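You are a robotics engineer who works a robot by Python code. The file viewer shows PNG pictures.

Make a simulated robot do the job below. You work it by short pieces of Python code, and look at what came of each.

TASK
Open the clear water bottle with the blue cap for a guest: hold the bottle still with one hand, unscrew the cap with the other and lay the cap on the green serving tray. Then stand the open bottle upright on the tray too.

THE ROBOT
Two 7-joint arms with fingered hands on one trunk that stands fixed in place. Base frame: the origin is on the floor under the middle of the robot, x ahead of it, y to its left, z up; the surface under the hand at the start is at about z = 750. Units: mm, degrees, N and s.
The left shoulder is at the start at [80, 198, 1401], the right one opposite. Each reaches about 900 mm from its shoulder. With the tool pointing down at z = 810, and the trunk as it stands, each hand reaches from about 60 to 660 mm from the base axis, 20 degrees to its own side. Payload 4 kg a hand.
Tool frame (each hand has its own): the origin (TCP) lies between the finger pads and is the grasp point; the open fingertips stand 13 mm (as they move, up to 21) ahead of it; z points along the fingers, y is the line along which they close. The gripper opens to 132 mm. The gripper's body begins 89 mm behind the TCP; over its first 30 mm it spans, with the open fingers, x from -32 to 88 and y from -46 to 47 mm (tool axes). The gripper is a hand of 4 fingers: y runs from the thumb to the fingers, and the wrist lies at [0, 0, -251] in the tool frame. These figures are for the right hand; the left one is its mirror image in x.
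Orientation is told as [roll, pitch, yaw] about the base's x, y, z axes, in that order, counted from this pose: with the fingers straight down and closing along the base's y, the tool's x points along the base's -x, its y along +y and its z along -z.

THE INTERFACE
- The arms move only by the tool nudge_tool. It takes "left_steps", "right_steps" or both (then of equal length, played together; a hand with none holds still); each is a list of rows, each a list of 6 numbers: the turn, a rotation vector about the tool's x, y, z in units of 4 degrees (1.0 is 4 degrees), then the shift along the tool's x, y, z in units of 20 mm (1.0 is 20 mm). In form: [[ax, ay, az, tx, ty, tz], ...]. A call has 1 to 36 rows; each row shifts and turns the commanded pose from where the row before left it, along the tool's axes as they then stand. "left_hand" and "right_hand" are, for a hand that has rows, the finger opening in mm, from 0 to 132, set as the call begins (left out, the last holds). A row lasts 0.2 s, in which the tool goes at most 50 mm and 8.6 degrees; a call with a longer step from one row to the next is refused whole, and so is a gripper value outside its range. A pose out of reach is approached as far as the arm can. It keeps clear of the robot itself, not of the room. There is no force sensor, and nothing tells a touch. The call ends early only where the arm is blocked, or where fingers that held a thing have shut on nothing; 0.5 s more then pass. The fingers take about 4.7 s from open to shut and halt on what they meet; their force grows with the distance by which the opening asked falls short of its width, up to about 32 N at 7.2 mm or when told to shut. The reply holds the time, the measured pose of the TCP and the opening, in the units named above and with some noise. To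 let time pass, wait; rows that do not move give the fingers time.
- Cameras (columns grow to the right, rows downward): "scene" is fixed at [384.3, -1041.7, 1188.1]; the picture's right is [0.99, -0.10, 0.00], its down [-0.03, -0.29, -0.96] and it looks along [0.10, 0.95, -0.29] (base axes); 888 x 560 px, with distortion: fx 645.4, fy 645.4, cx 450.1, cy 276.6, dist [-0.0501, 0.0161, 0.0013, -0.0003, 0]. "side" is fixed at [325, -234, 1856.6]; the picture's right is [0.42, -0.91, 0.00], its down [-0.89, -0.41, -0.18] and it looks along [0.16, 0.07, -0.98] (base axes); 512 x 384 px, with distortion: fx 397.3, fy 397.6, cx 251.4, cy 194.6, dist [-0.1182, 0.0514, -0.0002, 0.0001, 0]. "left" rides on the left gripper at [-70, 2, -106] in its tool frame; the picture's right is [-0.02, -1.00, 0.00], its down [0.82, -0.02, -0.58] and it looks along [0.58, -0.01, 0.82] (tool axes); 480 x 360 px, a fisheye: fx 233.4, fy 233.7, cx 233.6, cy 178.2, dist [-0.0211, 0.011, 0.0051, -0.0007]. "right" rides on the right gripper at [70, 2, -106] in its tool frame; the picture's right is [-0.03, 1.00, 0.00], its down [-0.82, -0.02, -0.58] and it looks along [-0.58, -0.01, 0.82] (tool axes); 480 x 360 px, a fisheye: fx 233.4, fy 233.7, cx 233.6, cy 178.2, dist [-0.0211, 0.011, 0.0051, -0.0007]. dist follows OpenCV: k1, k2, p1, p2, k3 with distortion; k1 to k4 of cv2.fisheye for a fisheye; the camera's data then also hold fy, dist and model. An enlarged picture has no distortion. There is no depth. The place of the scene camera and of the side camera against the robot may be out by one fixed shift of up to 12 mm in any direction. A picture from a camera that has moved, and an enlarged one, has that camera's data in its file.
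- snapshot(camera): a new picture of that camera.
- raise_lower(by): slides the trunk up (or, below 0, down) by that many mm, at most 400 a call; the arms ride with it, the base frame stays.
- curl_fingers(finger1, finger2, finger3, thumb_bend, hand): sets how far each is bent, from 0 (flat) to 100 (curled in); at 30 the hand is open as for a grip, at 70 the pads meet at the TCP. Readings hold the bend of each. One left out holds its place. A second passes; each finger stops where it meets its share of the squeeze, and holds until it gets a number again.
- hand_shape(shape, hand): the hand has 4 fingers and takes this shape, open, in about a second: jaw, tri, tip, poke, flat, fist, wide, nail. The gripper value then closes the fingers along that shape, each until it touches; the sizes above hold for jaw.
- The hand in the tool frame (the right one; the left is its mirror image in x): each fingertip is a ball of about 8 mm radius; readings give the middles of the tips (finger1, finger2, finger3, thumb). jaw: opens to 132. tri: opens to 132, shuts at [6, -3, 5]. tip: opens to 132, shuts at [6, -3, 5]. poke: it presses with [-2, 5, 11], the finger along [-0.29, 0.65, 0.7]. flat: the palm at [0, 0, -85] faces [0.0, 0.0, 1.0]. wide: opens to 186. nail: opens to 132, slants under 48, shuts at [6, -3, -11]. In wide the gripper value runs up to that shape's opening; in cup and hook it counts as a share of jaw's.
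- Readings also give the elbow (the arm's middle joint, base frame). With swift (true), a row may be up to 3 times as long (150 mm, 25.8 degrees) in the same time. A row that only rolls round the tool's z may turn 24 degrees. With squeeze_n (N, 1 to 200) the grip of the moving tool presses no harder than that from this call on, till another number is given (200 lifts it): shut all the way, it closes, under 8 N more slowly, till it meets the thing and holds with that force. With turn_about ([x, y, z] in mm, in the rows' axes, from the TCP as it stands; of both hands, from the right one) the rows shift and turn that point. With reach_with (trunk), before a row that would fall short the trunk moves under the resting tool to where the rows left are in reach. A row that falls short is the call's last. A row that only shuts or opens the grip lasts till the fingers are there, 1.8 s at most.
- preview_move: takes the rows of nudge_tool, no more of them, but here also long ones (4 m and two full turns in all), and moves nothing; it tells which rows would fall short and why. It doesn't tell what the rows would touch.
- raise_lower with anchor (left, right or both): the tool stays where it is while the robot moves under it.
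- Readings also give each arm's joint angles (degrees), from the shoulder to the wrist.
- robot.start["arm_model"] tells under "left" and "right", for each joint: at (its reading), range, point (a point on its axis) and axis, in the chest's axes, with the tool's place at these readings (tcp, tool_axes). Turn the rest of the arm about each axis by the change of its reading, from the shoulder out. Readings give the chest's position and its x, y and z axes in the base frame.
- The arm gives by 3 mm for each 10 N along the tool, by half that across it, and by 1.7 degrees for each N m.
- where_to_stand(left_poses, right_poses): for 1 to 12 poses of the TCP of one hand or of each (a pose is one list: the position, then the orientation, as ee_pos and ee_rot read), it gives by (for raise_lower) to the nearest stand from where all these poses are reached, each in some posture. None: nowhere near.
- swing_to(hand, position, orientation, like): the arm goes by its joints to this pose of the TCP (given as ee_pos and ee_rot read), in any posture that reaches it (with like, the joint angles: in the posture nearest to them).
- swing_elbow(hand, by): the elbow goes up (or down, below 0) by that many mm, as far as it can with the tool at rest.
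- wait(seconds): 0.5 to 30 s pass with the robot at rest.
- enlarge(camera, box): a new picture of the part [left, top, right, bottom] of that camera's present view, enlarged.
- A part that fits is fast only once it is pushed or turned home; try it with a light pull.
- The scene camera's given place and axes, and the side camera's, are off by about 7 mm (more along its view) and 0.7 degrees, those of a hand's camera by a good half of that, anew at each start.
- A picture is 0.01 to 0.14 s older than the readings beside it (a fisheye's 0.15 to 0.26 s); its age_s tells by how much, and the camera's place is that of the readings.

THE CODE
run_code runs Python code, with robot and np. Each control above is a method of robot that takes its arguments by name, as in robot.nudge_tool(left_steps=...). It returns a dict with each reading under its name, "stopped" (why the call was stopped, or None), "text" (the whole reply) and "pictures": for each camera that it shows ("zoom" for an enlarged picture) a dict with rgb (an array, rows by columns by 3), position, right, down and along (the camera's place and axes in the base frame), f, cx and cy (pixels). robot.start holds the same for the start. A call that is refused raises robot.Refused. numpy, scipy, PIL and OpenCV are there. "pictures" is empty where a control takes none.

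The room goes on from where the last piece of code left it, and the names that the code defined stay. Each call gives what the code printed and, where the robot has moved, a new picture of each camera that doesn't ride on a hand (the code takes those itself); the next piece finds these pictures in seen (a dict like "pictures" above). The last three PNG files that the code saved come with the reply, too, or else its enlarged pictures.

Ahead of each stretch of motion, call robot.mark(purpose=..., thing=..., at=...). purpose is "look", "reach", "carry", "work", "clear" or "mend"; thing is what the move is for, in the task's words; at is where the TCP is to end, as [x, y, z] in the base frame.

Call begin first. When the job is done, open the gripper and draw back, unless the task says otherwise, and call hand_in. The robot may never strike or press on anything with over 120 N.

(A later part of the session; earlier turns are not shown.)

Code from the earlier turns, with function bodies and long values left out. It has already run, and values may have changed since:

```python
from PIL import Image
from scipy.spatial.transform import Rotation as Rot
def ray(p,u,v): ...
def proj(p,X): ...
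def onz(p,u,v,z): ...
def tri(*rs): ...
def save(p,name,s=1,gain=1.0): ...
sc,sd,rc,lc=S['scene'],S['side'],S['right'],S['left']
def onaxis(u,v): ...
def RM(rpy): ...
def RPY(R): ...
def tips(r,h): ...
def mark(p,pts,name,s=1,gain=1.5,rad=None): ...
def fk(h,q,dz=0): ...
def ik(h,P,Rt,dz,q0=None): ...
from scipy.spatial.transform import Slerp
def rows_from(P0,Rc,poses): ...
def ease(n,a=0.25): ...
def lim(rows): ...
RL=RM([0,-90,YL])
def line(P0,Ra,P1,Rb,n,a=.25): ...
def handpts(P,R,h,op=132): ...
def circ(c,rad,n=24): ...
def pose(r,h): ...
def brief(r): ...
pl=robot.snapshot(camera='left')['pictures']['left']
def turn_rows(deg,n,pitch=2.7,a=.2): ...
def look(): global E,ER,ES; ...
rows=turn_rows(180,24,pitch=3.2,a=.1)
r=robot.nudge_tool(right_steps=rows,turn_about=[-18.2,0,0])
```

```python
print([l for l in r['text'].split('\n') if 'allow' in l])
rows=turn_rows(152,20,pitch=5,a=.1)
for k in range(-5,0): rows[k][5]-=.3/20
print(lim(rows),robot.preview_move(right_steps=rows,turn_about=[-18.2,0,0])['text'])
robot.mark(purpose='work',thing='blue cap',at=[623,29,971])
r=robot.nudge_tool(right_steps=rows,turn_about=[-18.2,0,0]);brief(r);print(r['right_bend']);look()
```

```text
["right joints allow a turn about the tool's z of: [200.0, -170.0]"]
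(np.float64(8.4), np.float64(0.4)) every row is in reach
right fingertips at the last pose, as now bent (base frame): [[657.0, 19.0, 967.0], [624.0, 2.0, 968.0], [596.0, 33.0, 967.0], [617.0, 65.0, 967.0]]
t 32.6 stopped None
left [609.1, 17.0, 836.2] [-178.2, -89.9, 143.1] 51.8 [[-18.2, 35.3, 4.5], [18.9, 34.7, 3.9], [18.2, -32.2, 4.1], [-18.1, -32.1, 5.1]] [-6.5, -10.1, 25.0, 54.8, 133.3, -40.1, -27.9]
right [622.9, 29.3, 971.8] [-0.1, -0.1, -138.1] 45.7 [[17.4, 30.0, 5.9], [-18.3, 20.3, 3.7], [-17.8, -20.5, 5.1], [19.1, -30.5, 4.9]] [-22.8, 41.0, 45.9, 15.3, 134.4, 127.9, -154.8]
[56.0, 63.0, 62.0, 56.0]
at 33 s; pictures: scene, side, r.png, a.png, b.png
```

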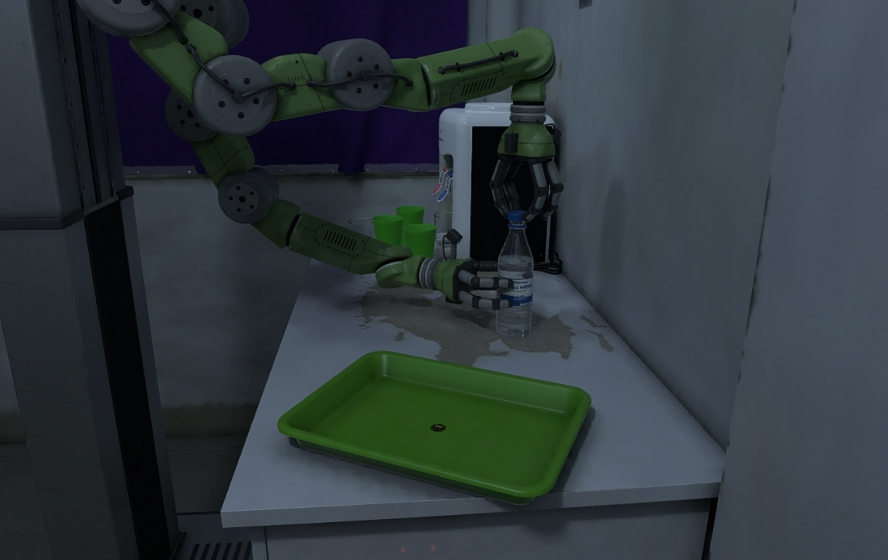

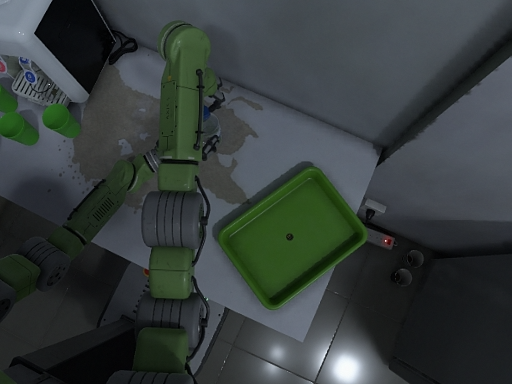

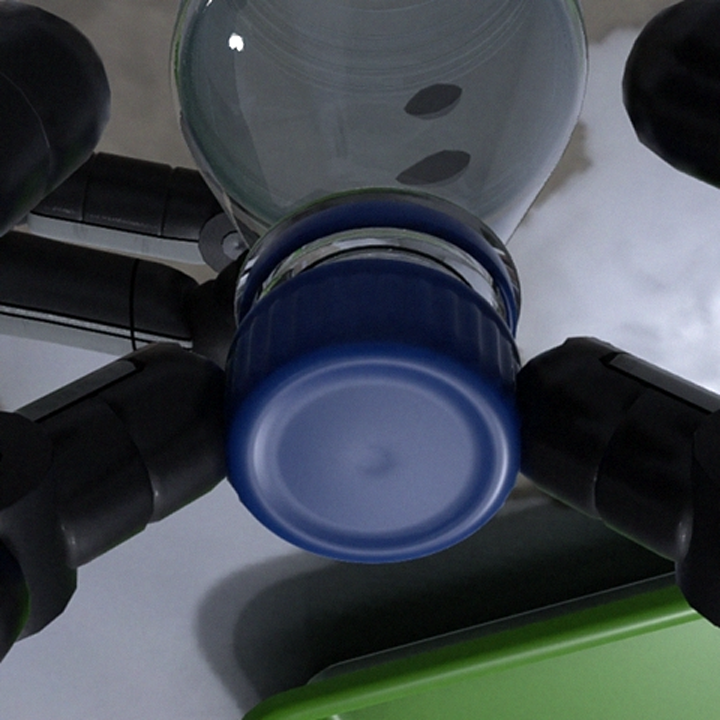

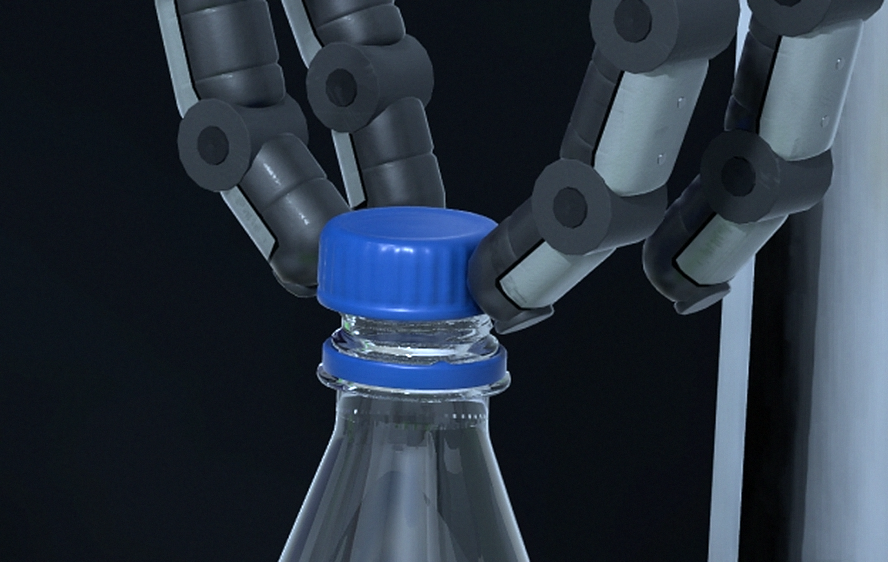

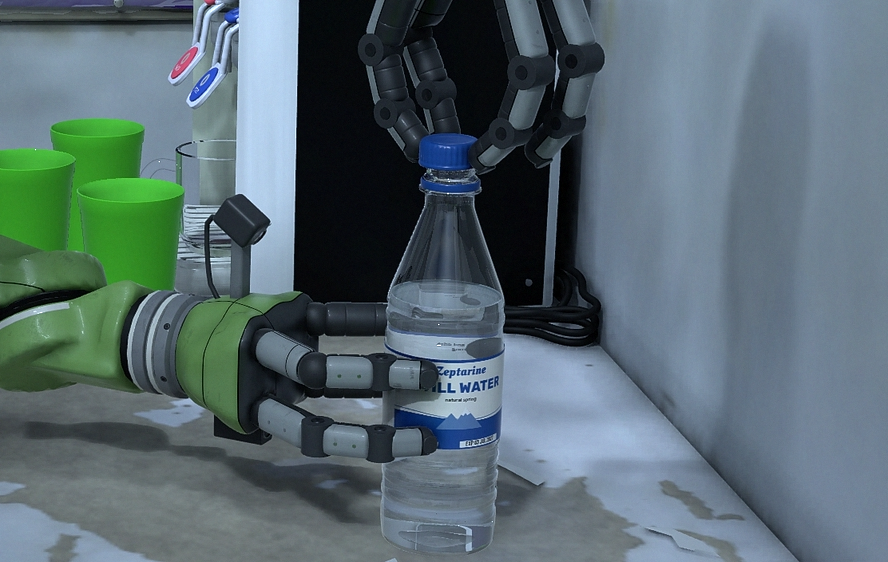

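```python
robot.mark(purpose='carry',thing='blue cap',at=[623,29,996])
r=robot.nudge_tool(right_steps=[[0,0,0,0,0,-d/20] for d in(2,4,6,7,5)]);brief(r);look()
```

```text
t 34.1 stopped None
left [609.3, 16.9, 836.2] [-164.6, -89.9, 129.6] 51.8 [[-18.2, 35.3, 4.5], [18.9, 34.7, 3.9], [18.2, -32.2, 4.1], [-18.1, -32.1, 5.1]] [-6.5, -10.1, 25.0, 54.8, 133.3, -40.1, -27.9]
right [622.5, 29.8, 996.7] [-0.1, 0.1, -138.3] 45.7 [[17.4, 30.0, 5.9], [-18.3, 20.3, 3.7], [-17.8, -20.5, 5.1], [19.1, -30.5, 4.9]] [-22.8, 42.6, 48.3, 13.2, 132.4, 131.0, -156.6]
at 34 s; pictures: scene, side, r.png, a.png, b.png
```

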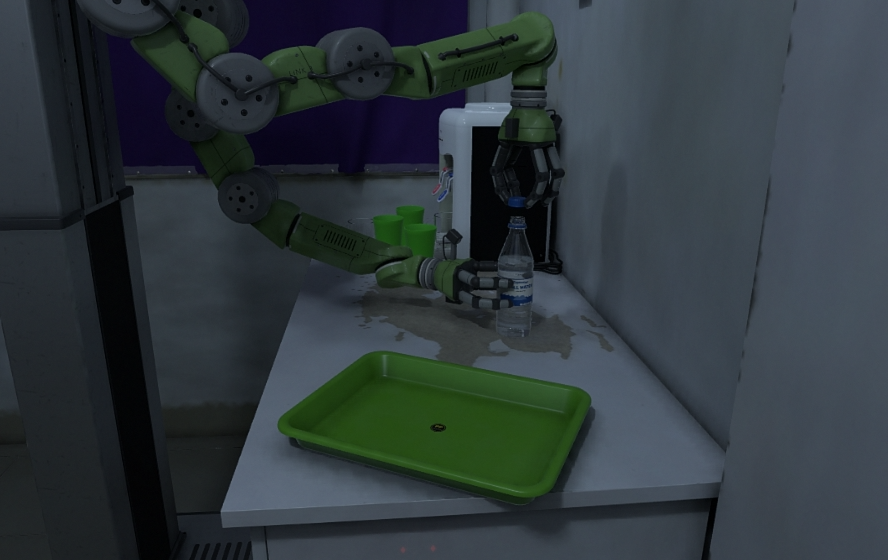

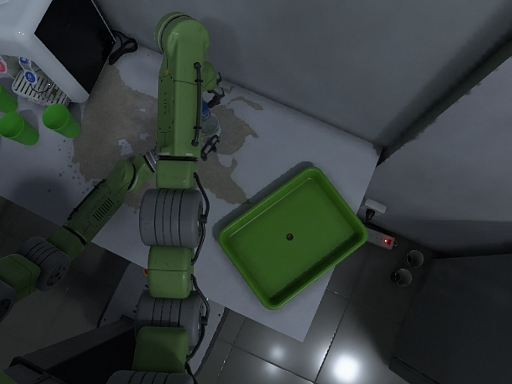

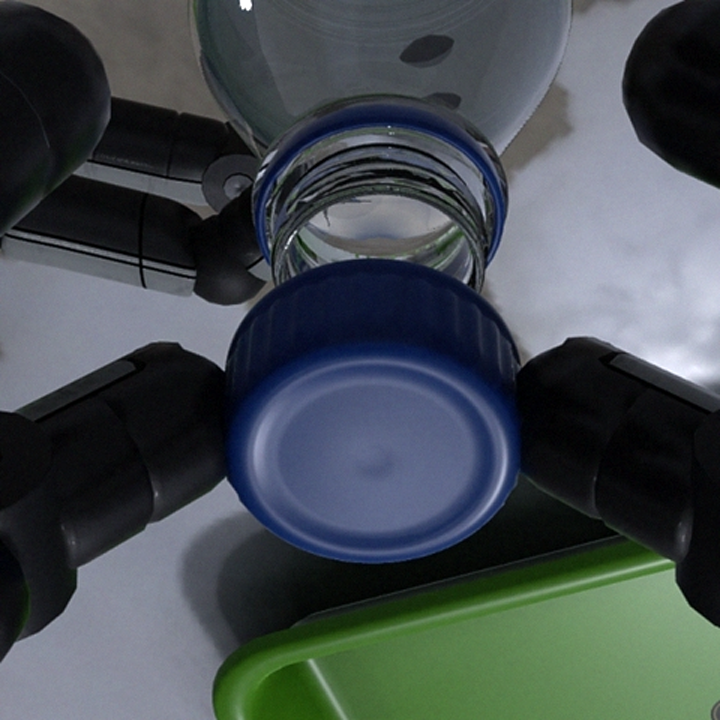

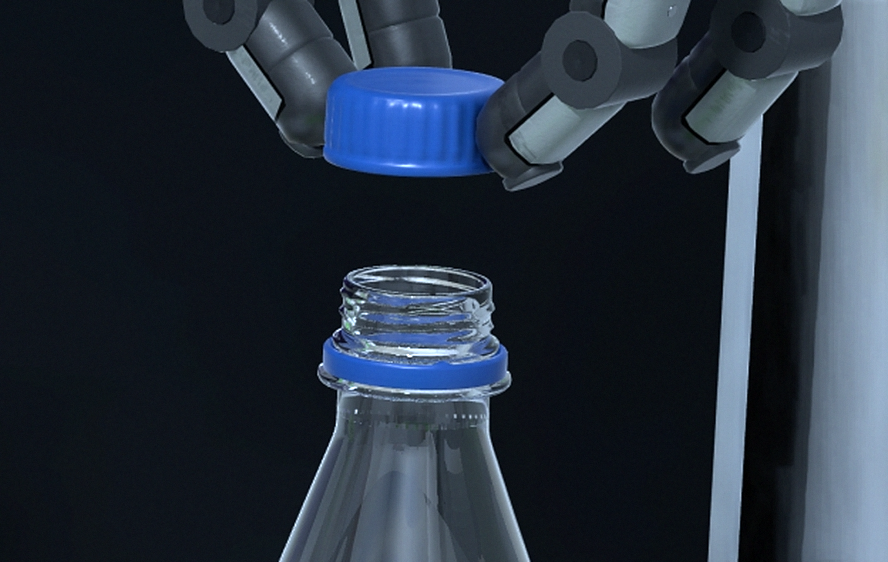

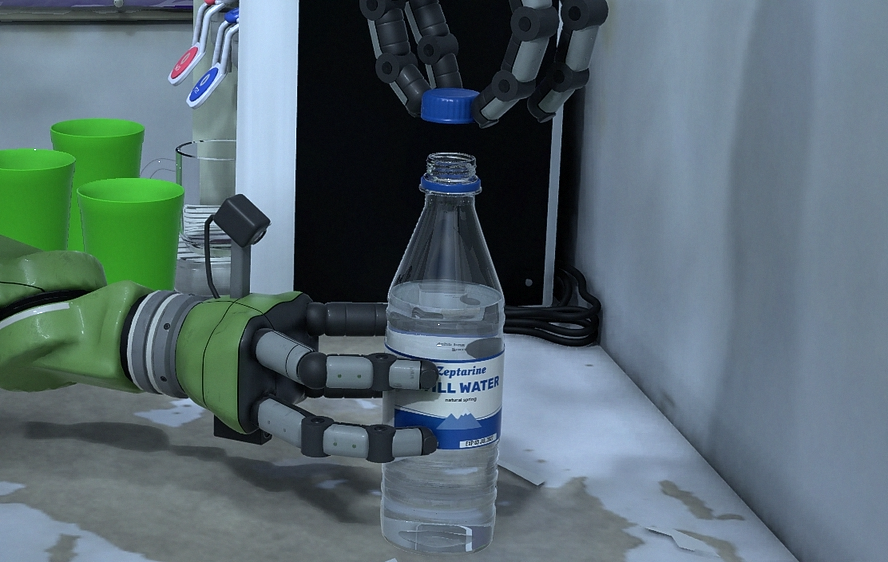

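```python
def bez(pts,Ra,Rb,n,a=.25,rf=lambda s:s):
    pts=np.array(pts,float);t=np.linspace(0,1,400)
    from math import comb
    N=len(pts)-1;c=sum(comb(N,i)*((1-t)**(N-i)*t**i)[:,None]*pts[i] for i in range(N+1))
    L=np.r_[0,np.cumsum(np.linalg.norm(np.diff(c,axis=0),axis=1))];L/=L[-1]
    sl=Slerp([0,1],Rot.from_matrix([Ra,Rb]))
    return [(np.array([np.interp(s,L,c[:,k]) for k in range(3)]),sl(float(np.clip(rf(s),0,1))).as_matrix()) for s in ease(n,a)]
P,R=pose(r,'right');R=RM([0,0,r['right_ee_rot'][2]]);Rc=RM([0,0,115])
CAP=np.array([522,-350.]);T=np.r_[CAP,782]+Rc@[18,0,0]
rows=rows_from(P,R,bez([P,P+[-50,-200,15],T+[0,0,150],T],R,Rc,18));print(T,lim(rows))
pv=robot.preview_move(right_steps=rows)['text'];print(pv)
if pv.startswith('every'):
    robot.mark(purpose='carry',thing='blue cap',at=[T[0],T[1],770])
    r=robot.nudge_tool(right_steps=rows);brief(r)
    pr=robot.snapshot(camera='right')['pictures']['right'];save(pr,'r.png',2,1.8)
    ES=robot.enlarge(camera='scene',box=[420,380,570,475])['pictures']['zoom'];mark(ES,tips(r,'right'),'a.png',1,2,rad=7)
```

```text
[ 529.6 -366.3  782. ] (np.float64(7.9), np.float64(37.7))
every row is in reach
right fingertips at the last pose, as now bent (base frame): [[512.0, -396.0, 776.0], [505.0, -359.0, 777.0], [543.0, -342.0, 776.0], [568.0, -371.0, 776.0]]
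t 38.9 stopped None
left [609.7, 16.3, 836.7] [114.7, -89.9, -149.6] 51.8 [[-18.2, 35.3, 4.5], [18.9, 34.7, 3.9], [18.2, -32.2, 4.1], [-18.1, -32.1, 5.1]] [-6.5, -10.0, 25.0, 54.7, 133.2, -40.1, -27.8]
right [530.9, -367.4, 781.7] [0.1, 0.0, 115.3] 45.7 [[17.4, 30.0, 5.9], [-18.3, 20.3, 3.7], [-17.8, -20.5, 5.1], [19.1, -30.5, 4.9]] [20.6, 7.1, 43.2, 43.8, 141.7, 115.2, -84.0]
at 39 s; pictures: scene, side, r.png, a.png
```

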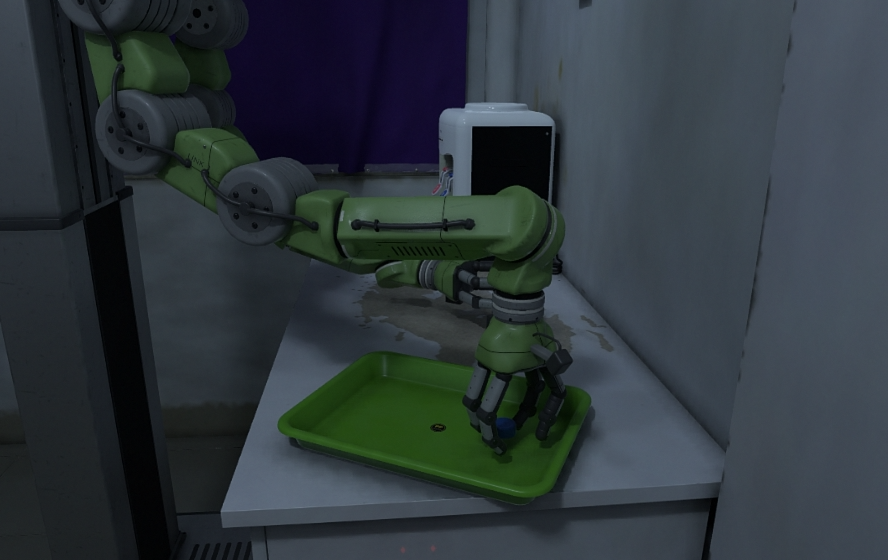

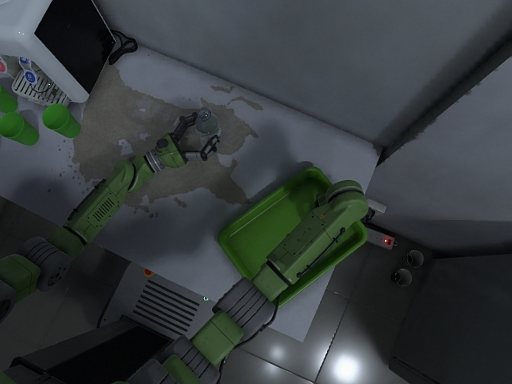

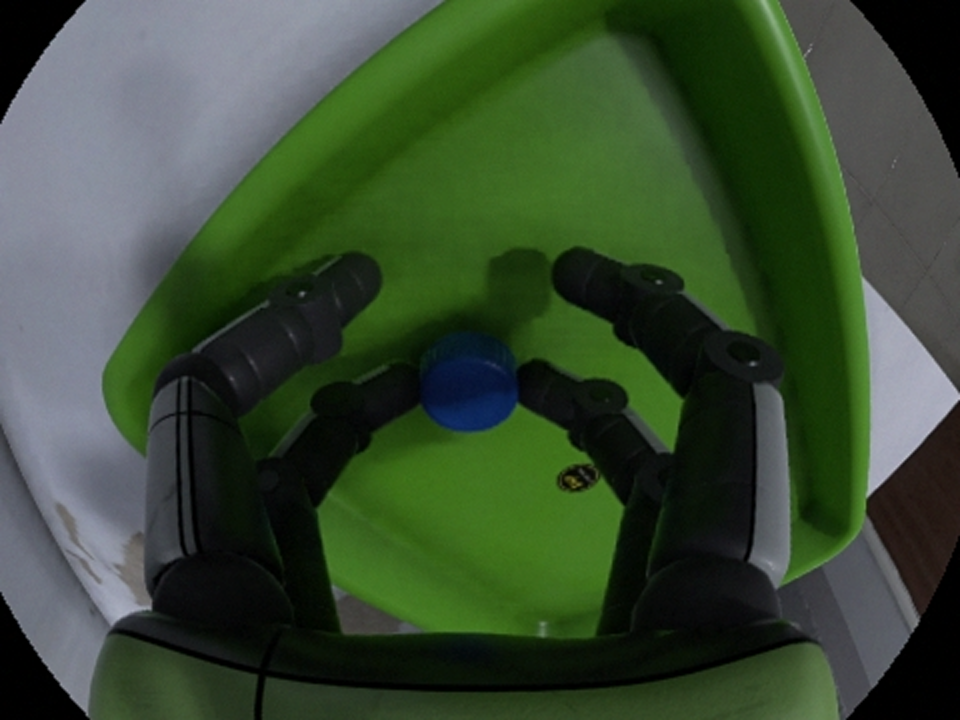

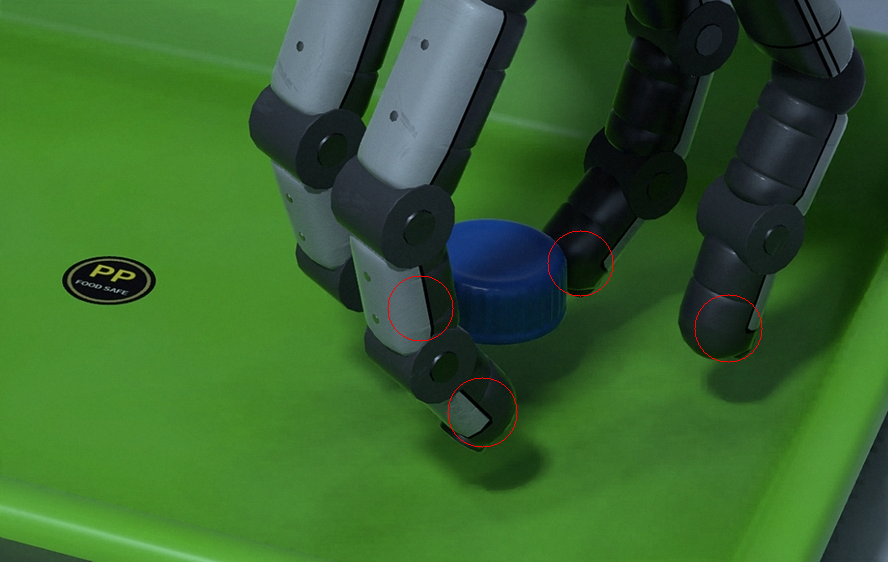

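```python
# right-camera pixel offset found from its own fingertips: about (+3.8,+3.0) px
a=ray(pr,578/2-3.8,477.5/2-3.0);b=ray(ES,109,280);c=ray(rc,190.3-3.8,136.7-3.0)
print(tri(a,b),tri(a,c),tri(a,b,c))
print(tri(ray(pr,578/2,477.5/2),ray(rc,190.3,136.7)))
```

```text
(array([ 446.8, -296.3,  748.6]), [2.7, 2.7]) (array([ 445.8, -304.2,  748.2]), [5.9, 5.9]) (array([ 445.4, -303.4,  751.7]), [6.0, 3.4, 6.6])
(array([ 446.6, -300.4,  752.2]), [0.1, 0.1])
at 39 s; pictures: none, as the robot has not moved
```

```python
r=robot.nudge_tool(right_steps=[[0,0,0,0,0,d/20] for d in(4,5,3.5,2)]);brief(r)
ES=robot.enlarge(camera='scene',box=[450,400,570,475])['pictures']['zoom'];save(ES,'a.png',1,2.3)
ER=robot.enlarge(camera='right',box=[150,105,320,235])['pictures']['zoom'];save(ER,'r.png',1.8,2.5)
```

```text
t 40.2 stopped None
left [609.7, 16.3, 836.7] [116.1, -89.9, -151.1] 51.5 [[-18.2, 35.3, 4.5], [18.9, 34.7, 3.9], [18.2, -32.2, 4.1], [-18.1, -32.1, 5.1]] [-6.5, -10.0, 25.0, 54.7, 133.2, -40.1, -27.8]
right [531.9, -366.5, 767.3] [0.1, 0.0, 115.3] 45.7 [[17.4, 30.0, 5.9], [-18.3, 20.3, 3.7], [-17.8, -20.5, 5.1], [19.1, -30.5, 4.9]] [20.5, 8.2, 40.6, 43.2, 143.3, 112.2, -82.3]
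at 40 s; pictures: scene, side, a.png, r.png
```

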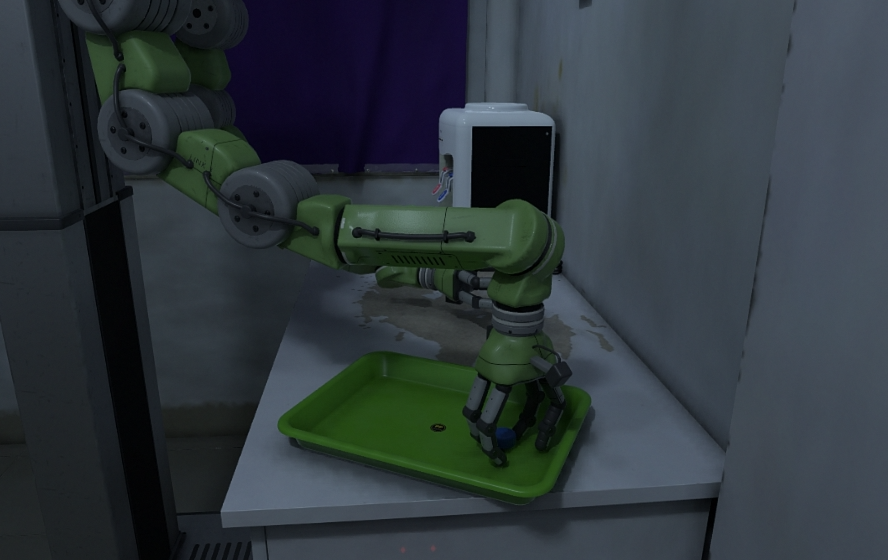

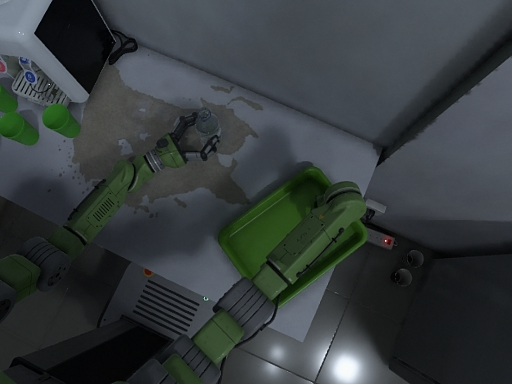

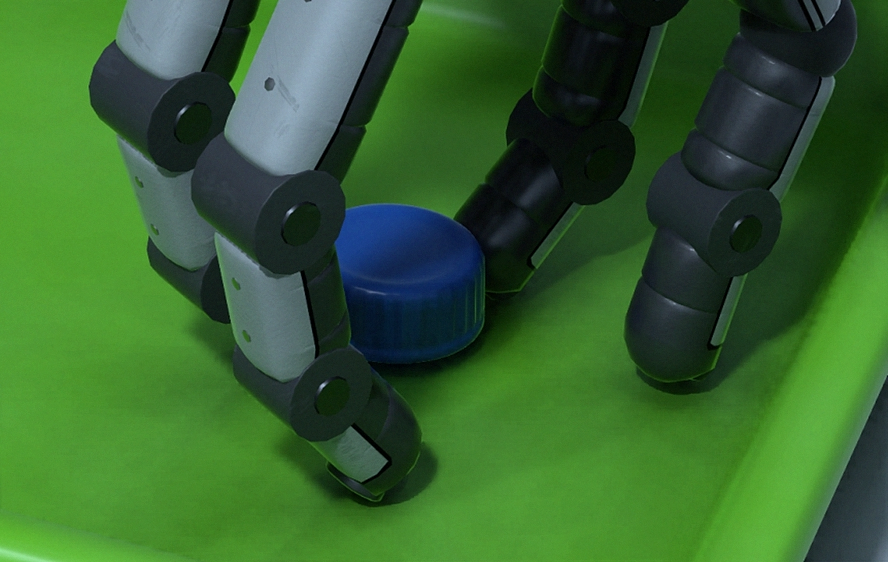

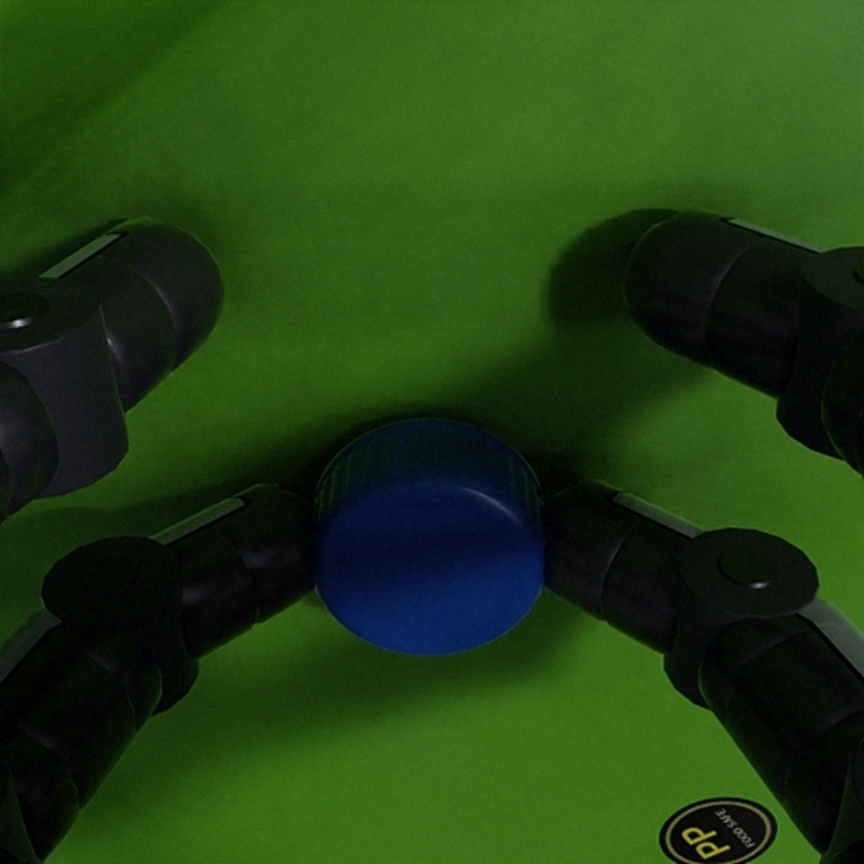

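```python
PARK=np.array([480,-470,990.])
robot.mark(purpose='clear',thing='blue cap',at=PARK.tolist())
r=robot.curl_fingers(finger2=54,finger3=54,hand='right');brief(r)
P,R=pose(r,'right');R=RM([0,0,115])
rows=rows_from(P,R,bez([P,P+[0,0,150],PARK],R,RM([0,0,100]),11))
pv=robot.preview_move(right_steps=rows)['text'];print(lim(rows),pv)
if pv.startswith('every') and r['right_fingertips'][1][1]>27 and r['right_fingertips'][2][1]<-27:
    r=robot.nudge_tool(right_steps=rows);brief(r);print(r['right_elbow'],r['left_elbow'])
E=robot.enlarge(camera='scene',box=[340,210,560,345])['pictures']['zoom'];save(E,'b.png',1,2)
P,R=pose(r,'left')
for Tb,y in [([440,-280],-65),([440,-280],-72),([435,-275],-80)]:
    Tb=np.r_[Tb,846.]
    rows=rows_from(P,RL,bez([P,P+[0,0,75],(P+Tb)/2+[0,0,60],Tb+[0,0,90],Tb],RL,RM([0,-90,y]),26))
    print(Tb,y,lim(rows),robot.preview_move(left_steps=rows)['text'],ik('left',Tb,RM([0,-90,y]),-105,r['left_joint angles']))
```

```text
t 41.5 stopped None
left [609.7, 16.3, 836.7] [120.9, -89.9, -155.7] 51.5 [[-18.2, 35.3, 4.5], [18.9, 34.7, 3.9], [18.2, -32.2, 4.1], [-18.1, -32.1, 5.1]] [-6.5, -10.0, 25.0, 54.7, 133.3, -40.1, -27.8]
right [531.8, -366.8, 767.3] [0.1, 0.0, 115.3] 45.7 [[17.4, 30.0, 5.9], [-17.7, 33.6, 5.0], [-17.7, -32.6, 5.7], [19.1, -30.5, 4.9]] [20.5, 8.2, 40.6, 43.2, 143.3, 112.2, -82.4]
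(np.float64(1.8), np.float64(31.8)) every row is in reach
right fingertips at the last pose, as now bent (base frame): [[454.0, -493.0, 984.0], [443.0, -459.0, 984.0], [510.0, -447.0, 984.0], [514.0, -483.0, 984.0]]
t 44.2 stopped None
left [609.8, 15.9, 836.5] [107.1, -89.9, -142.2] 51.5 [[-18.2, 35.3, 4.5], [18.9, 34.7, 3.9], [18.2, -32.2, 4.1], [-19.8, -32.1, 4.7]] [-6.5, -9.1, 23.3, 55.3, 133.4, -40.2, -28.0]
right [480.6, -470.8, 989.5] [-0.1, 0.0, 100.1] 45.7 [[17.4, 30.0, 5.9], [-17.7, 33.6, 5.0], [-18.0, -33.6, 5.2], [19.1, -30.5, 4.9]] [34.5, 5.8, 80.6, 26.8, 119.5, 148.7, -105.2]
[237.3, -303.3, 1154.9] [128.2, 190.0, 976.3]
[ 440. -280.  846.] -65 (np.float64(1.5), np.float64(20.3)) every row is in reach
left fingertips at the last pose, as now bent (base frame): [[472.0, -268.0, 864.0], [472.0, -268.0, 828.0], [411.0, -296.0, 828.0], [411.0, -297.0, 865.0]] (array([-44.7,  -2.7,  20.8,  53. , 139.3, -31.9, -36.5]), np.float64(0.0018992340811248443))
[ 440. -280.  846.] -72 (np.float64(1.9), np.float64(20.3)) every row is in reach
left fingertips at the last pose, as now bent (base frame): [[473.0, -272.0, 864.0], [473.0, -272.0, 828.0], [410.0, -293.0, 828.0], [410.0, -293.0, 865.0]] (array([-40.3,  -0.4,  22.1,  48.2, 130.2, -42.9, -23.7]), np.float64(0.0005401971399975379))
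[ 435. -275.  846.] -80 (np.float64(2.3), np.float64(20.2)) every row is in reach
left fingertips at the last pose, as now bent (base frame): [[469.0, -272.0, 864.0], [469.0, -272.0, 828.0], [403.0, -283.0, 828.0], [403.0, -284.0, 865.0]] (array([-36. ,   3.1,  21.5,  44.2, 125.4, -55.9, -14.3]), np.float64(0.0010243709857173711))
at 44 s; pictures: scene, side, b.png
```

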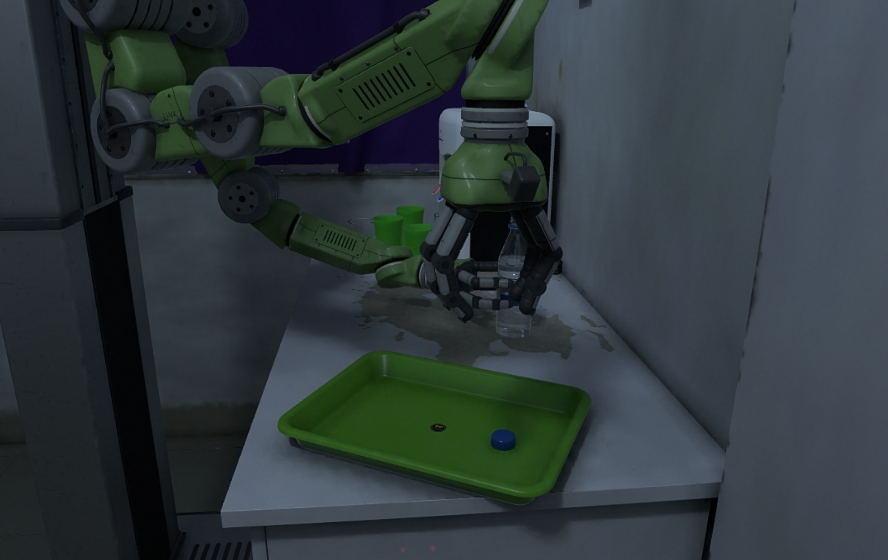

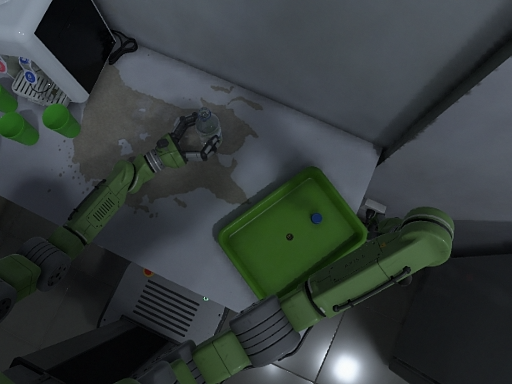

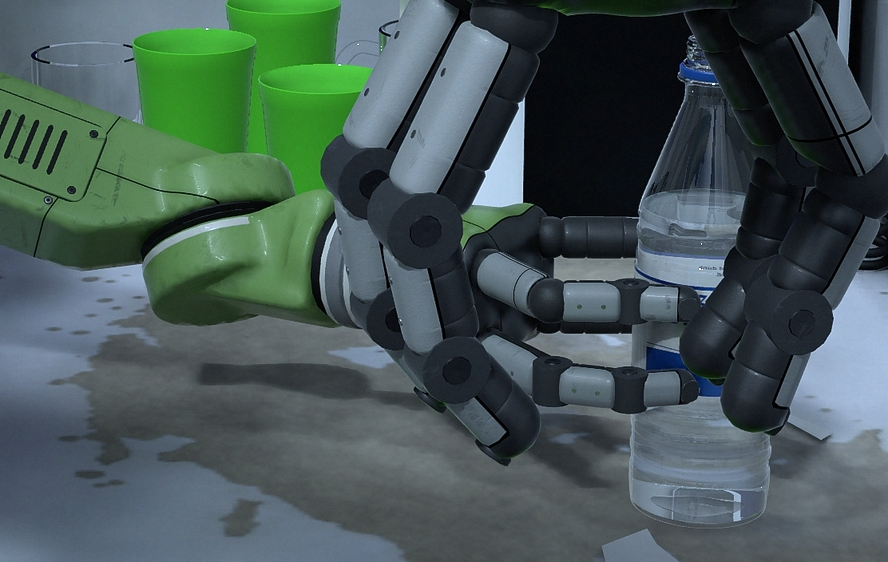

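```python
pl2=robot.snapshot(camera='left')['pictures']['left']
Image.fromarray(np.clip(np.hstack([pl['rgb'][:,110:360],pl2['rgb'][:,110:360]]).astype(float)*1.6,0,255).astype(np.uint8)).resize((1250,900),Image.BICUBIC).save('l.png')
E3=robot.enlarge(camera='side',box=[160,95,240,170])['pictures']['zoom'];save(E3,'s.png',2,1.8)
P,R=pose(r,'left');YT=-68;RT=RM([0,-90,YT]);Tb=np.array([438,-282,848.])
path=bez([P,P+[0,0,85],(P+Tb)/2+[0,0,70],Tb+[0,0,90],Tb],RL,RT,28,.3)
for p,Rr in path[::2]:
    d=p[:2]-[448,-301];print(p,'v',round(d@[.497,.868]),'u',round(d@[.868,-.497]),'bottom',round(p[2]-86.5))
```

```text
[609.8  15.9 837.7] v 355 u -17 bottom 751
[609.2  14.9 847.5] v 354 u -17 bottom 761
[605.    7.6 865.2] v 346 u -17 bottom 779
[593.6 -12.1 883.8] v 323 u -17 bottom 797
[575.4 -43.7 897.9] v 287 u -17 bottom 811
[555.2 -78.8 906.3] v 246 u -17 bottom 820
[ 534.6 -114.5  911. ] v 205 u -18 bottom 824
[ 513.9 -150.3  912.8] v 164 u -18 bottom 826
[ 493.2 -186.2  911.7] v 122 u -18 bottom 825
[ 472.7 -221.8  906.6] v 81 u -18 bottom 820
[ 454.1 -254.1  894.9] v 44 u -18 bottom 808
[ 442.5 -274.1  876.9] v 21 u -18 bottom 790
[ 438.5 -281.1  859. ] v 13 u -18 bottom 773
[ 438.  -282.   849.2] v 12 u -18 bottom 763
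at 44 s; pictures: l.png, s.png
```

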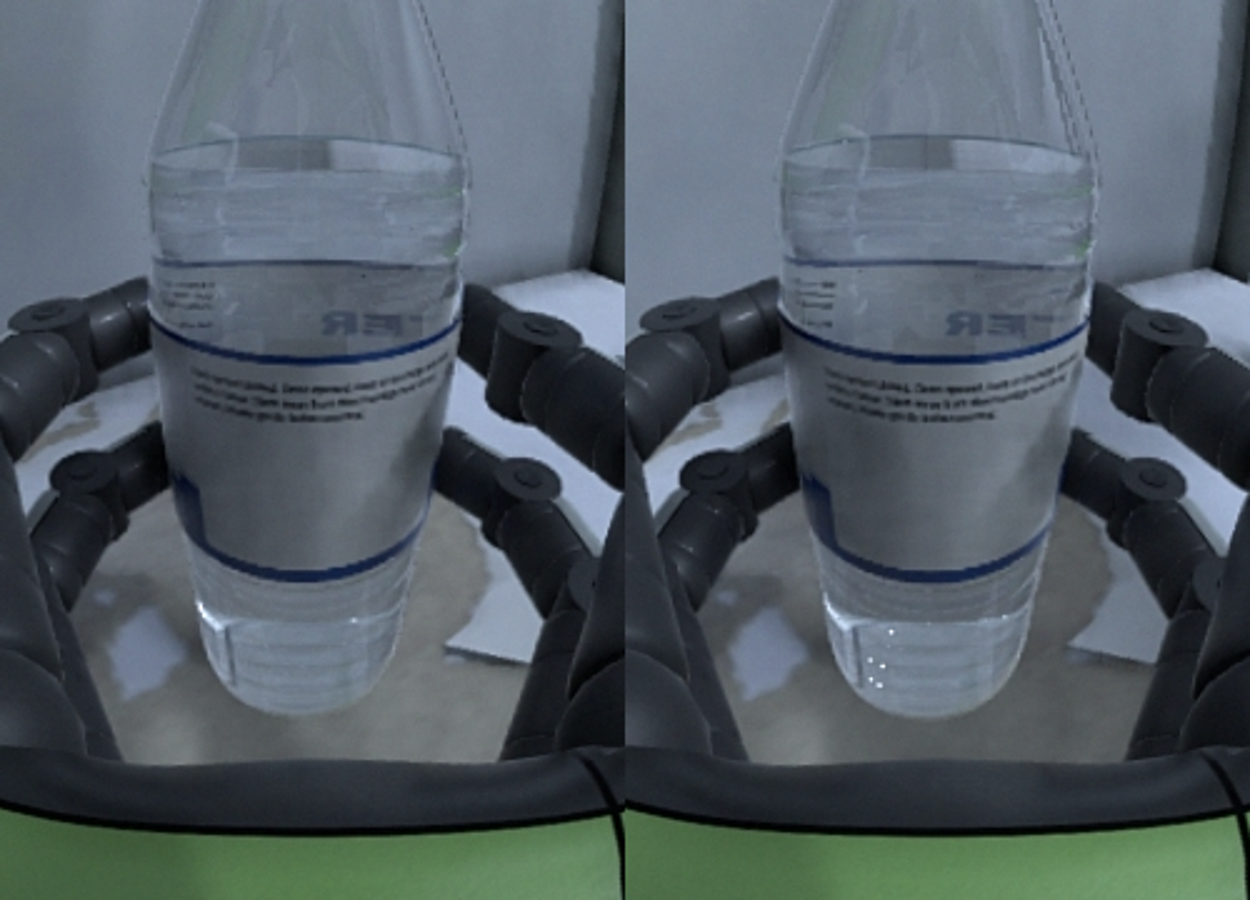

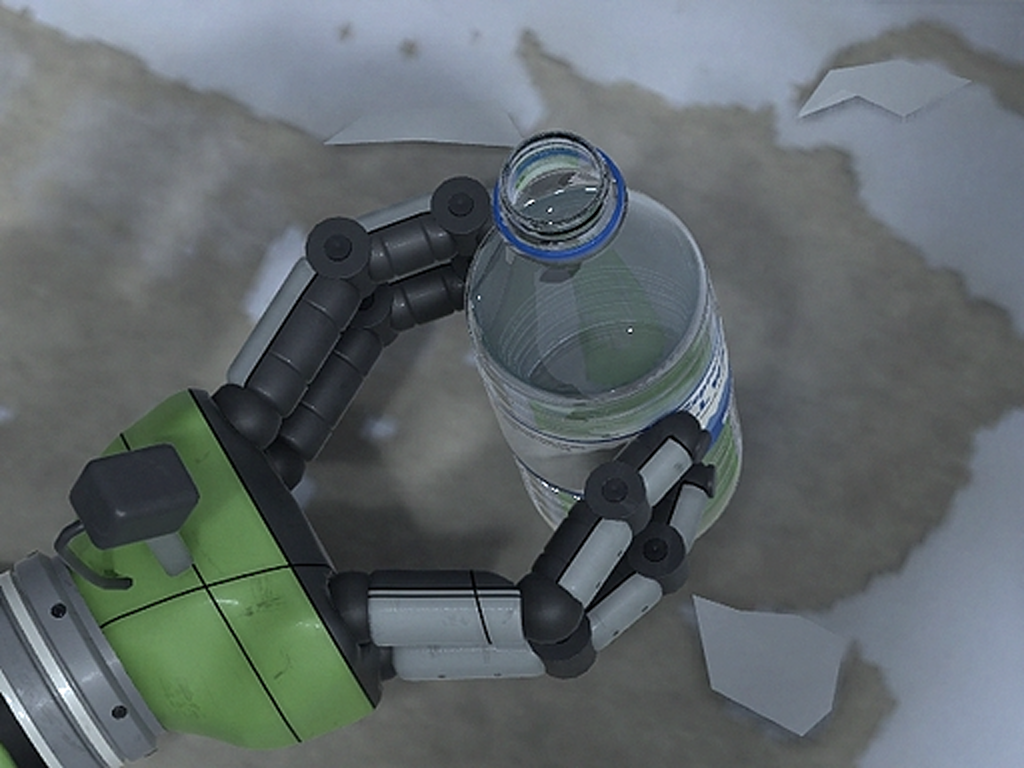

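```python
YT=-66;RT=RM([0,-90,YT]);Tb=np.array([440,-292,848.])
rows=rows_from(P,RL,bez([P,P+[0,0,85],(P+Tb)/2+[0,0,70],Tb+[0,0,90],Tb],RL,RT,28,.3))
pv=robot.preview_move(left_steps=rows+[[0,0,0,.55,0,0]])['text'];print(lim(rows),pv)
if pv.startswith('every'):
    robot.mark(purpose='carry',thing='open bottle',at=[440,-292,838])
    r=robot.nudge_tool(left_steps=rows);brief(r)
    E=robot.enlarge(camera='scene',box=[300,270,540,450])['pictures']['zoom'];save(E,'b.png',1,2)
    pl3=robot.snapshot(camera='left')['pictures']['left']
    Image.fromarray(np.clip(np.hstack([pl2['rgb'][:,110:360],pl3['rgb'][:,110:360]]).astype(float)*1.6,0,255).astype(np.uint8)).resize((1250,900),Image.BICUBIC).save('l.png')
    E3=robot.enlarge(camera='side',box=[190,170,340,290])['pictures']['zoom'];save(E3,'s.png',2,1.8)
```

```text
(np.float64(1.6), np.float64(21.1)) every row is in reach
left fingertips at the last pose, as now bent (base frame): [[472.0, -280.0, 855.0], [472.0, -280.0, 819.0], [411.0, -307.0, 819.0], [411.0, -308.0, 856.0]]
t 51.1 stopped None
left [438.2, -290.8, 848.6] [27.9, -89.9, -93.6] 51.5 [[-18.2, 35.3, 4.5], [18.9, 34.7, 3.9], [18.2, -32.2, 4.1], [-19.8, -32.1, 4.7]] [-45.5, 1.2, 13.3, 57.9, 137.1, -30.7, -34.8]
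right [480.3, -471.2, 988.1] [-0.1, 0.1, 100.1] 45.7 [[17.4, 30.0, 5.9], [-17.7, 33.6, 5.0], [-18.0, -33.6, 5.2], [19.1, -30.5, 4.9]] [34.4, 5.7, 80.7, 26.9, 119.4, 148.7, -105.2]
at 51 s; pictures: scene, side, b.png, l.png, s.png
```

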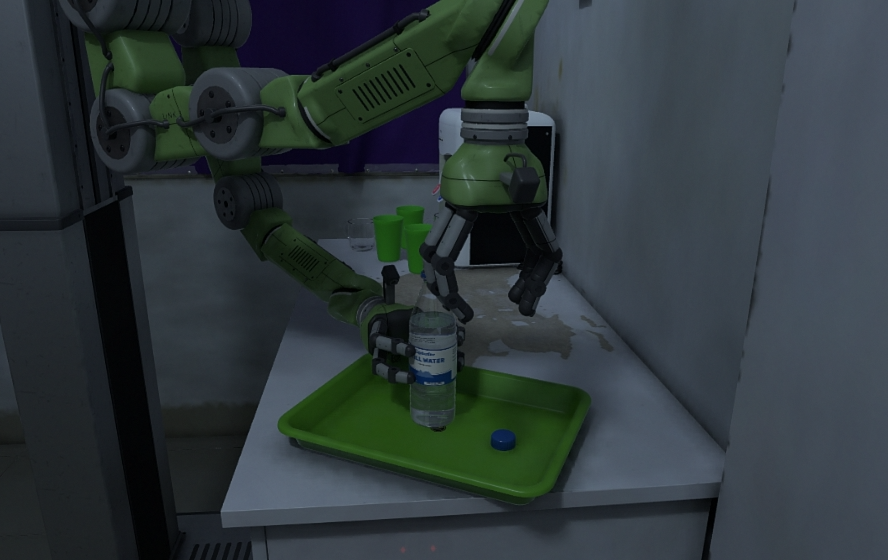

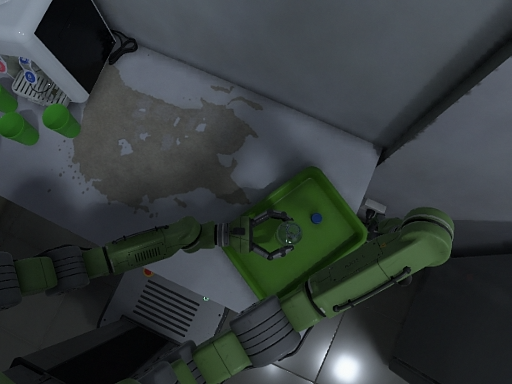

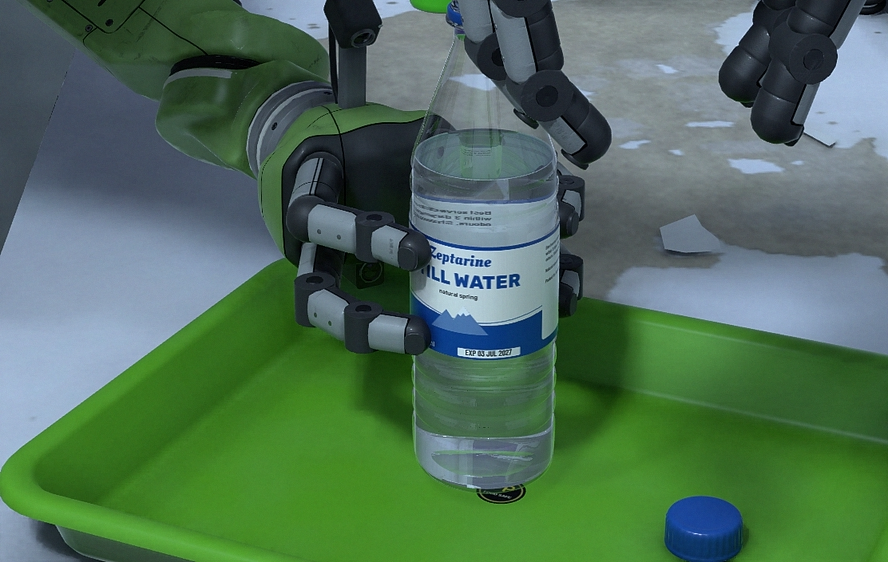

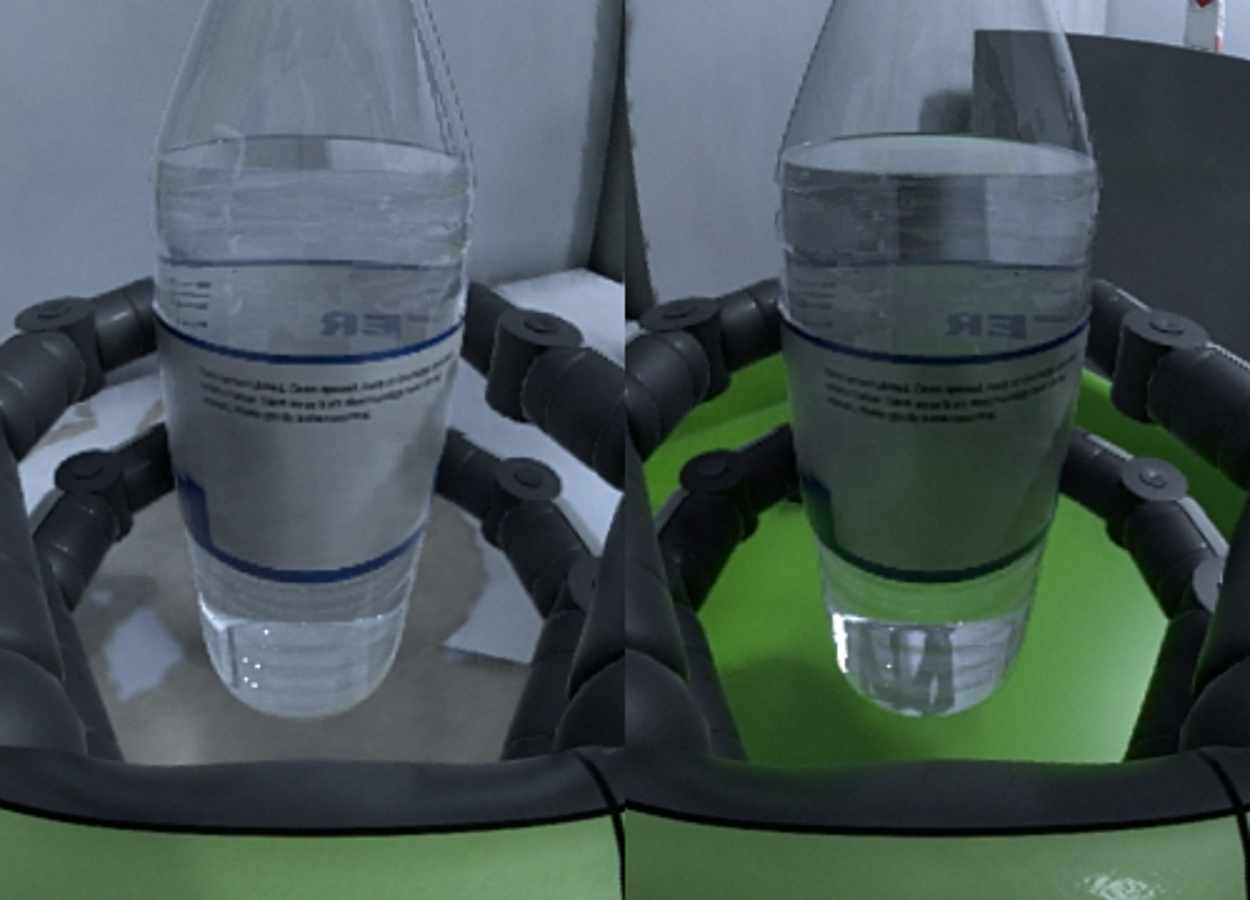

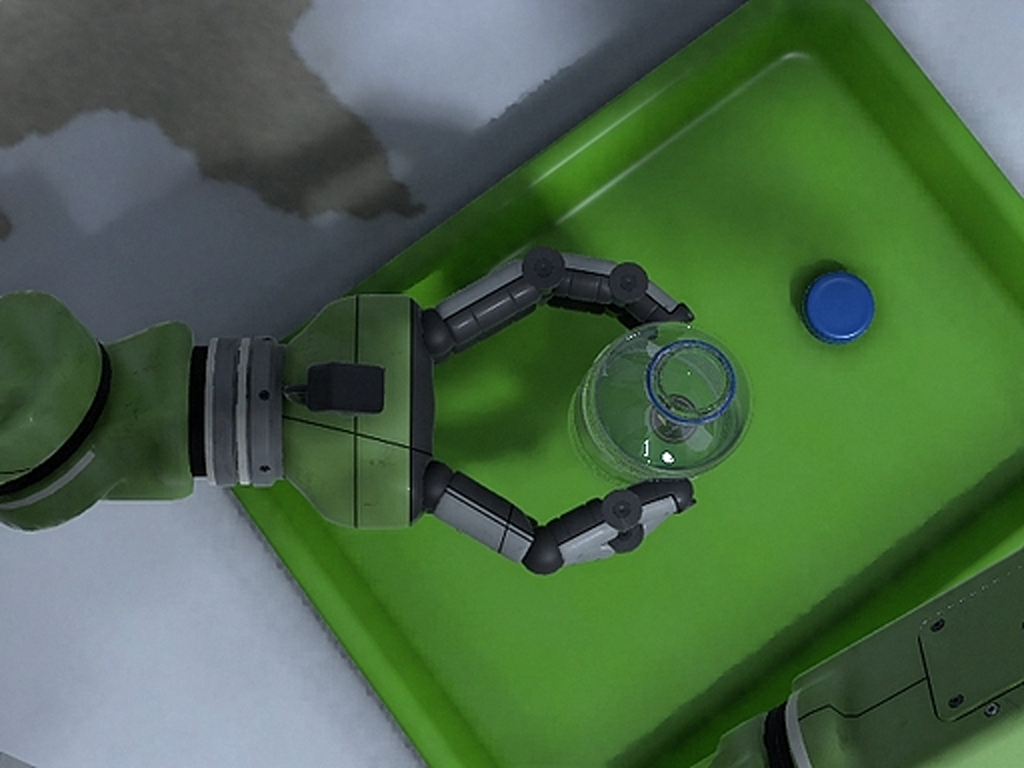

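```python
Ea=robot.enlarge(camera='scene',box=[380,360,490,440])['pictures']['zoom']
r=robot.nudge_tool(left_steps=[[0,0,0,d/20,0,0] for d in(2.5,3.5,3,2,1)]);brief(r)
Eb=robot.enlarge(camera='scene',box=[380,360,490,440])['pictures']['zoom']
save(Ea,'a.png',1,2);save(Eb,'b.png',1,2)
pl4=robot.snapshot(camera='left')['pictures']['left']
Image.fromarray(np.clip(np.hstack([pl3['rgb'][:,110:360],pl4['rgb'][:,110:360]]).astype(float)*1.6,0,255).astype(np.uint8)).resize((1250,900),Image.BICUBIC).save('l.png')
```

```text
t 52.3 stopped None
left [438.5, -291.0, 838.0] [124.7, -89.8, 169.6] 51.5 [[-18.2, 35.3, 4.5], [18.9, 34.7, 3.9], [18.2, -32.2, 4.1], [-19.8, -32.1, 4.7]] [-45.5, 3.7, 10.7, 55.9, 141.1, -32.6, -38.2]
right [480.0, -471.0, 988.2] [-0.1, 0.1, 100.1] 45.7 [[17.4, 30.0, 5.9], [-17.7, 33.6, 5.0], [-18.0, -33.6, 5.2], [19.1, -30.5, 4.9]] [34.4, 5.7, 80.6, 27.0, 119.4, 148.7, -105.2]
at 52 s; pictures: scene, side, a.png, b.png, l.png
```

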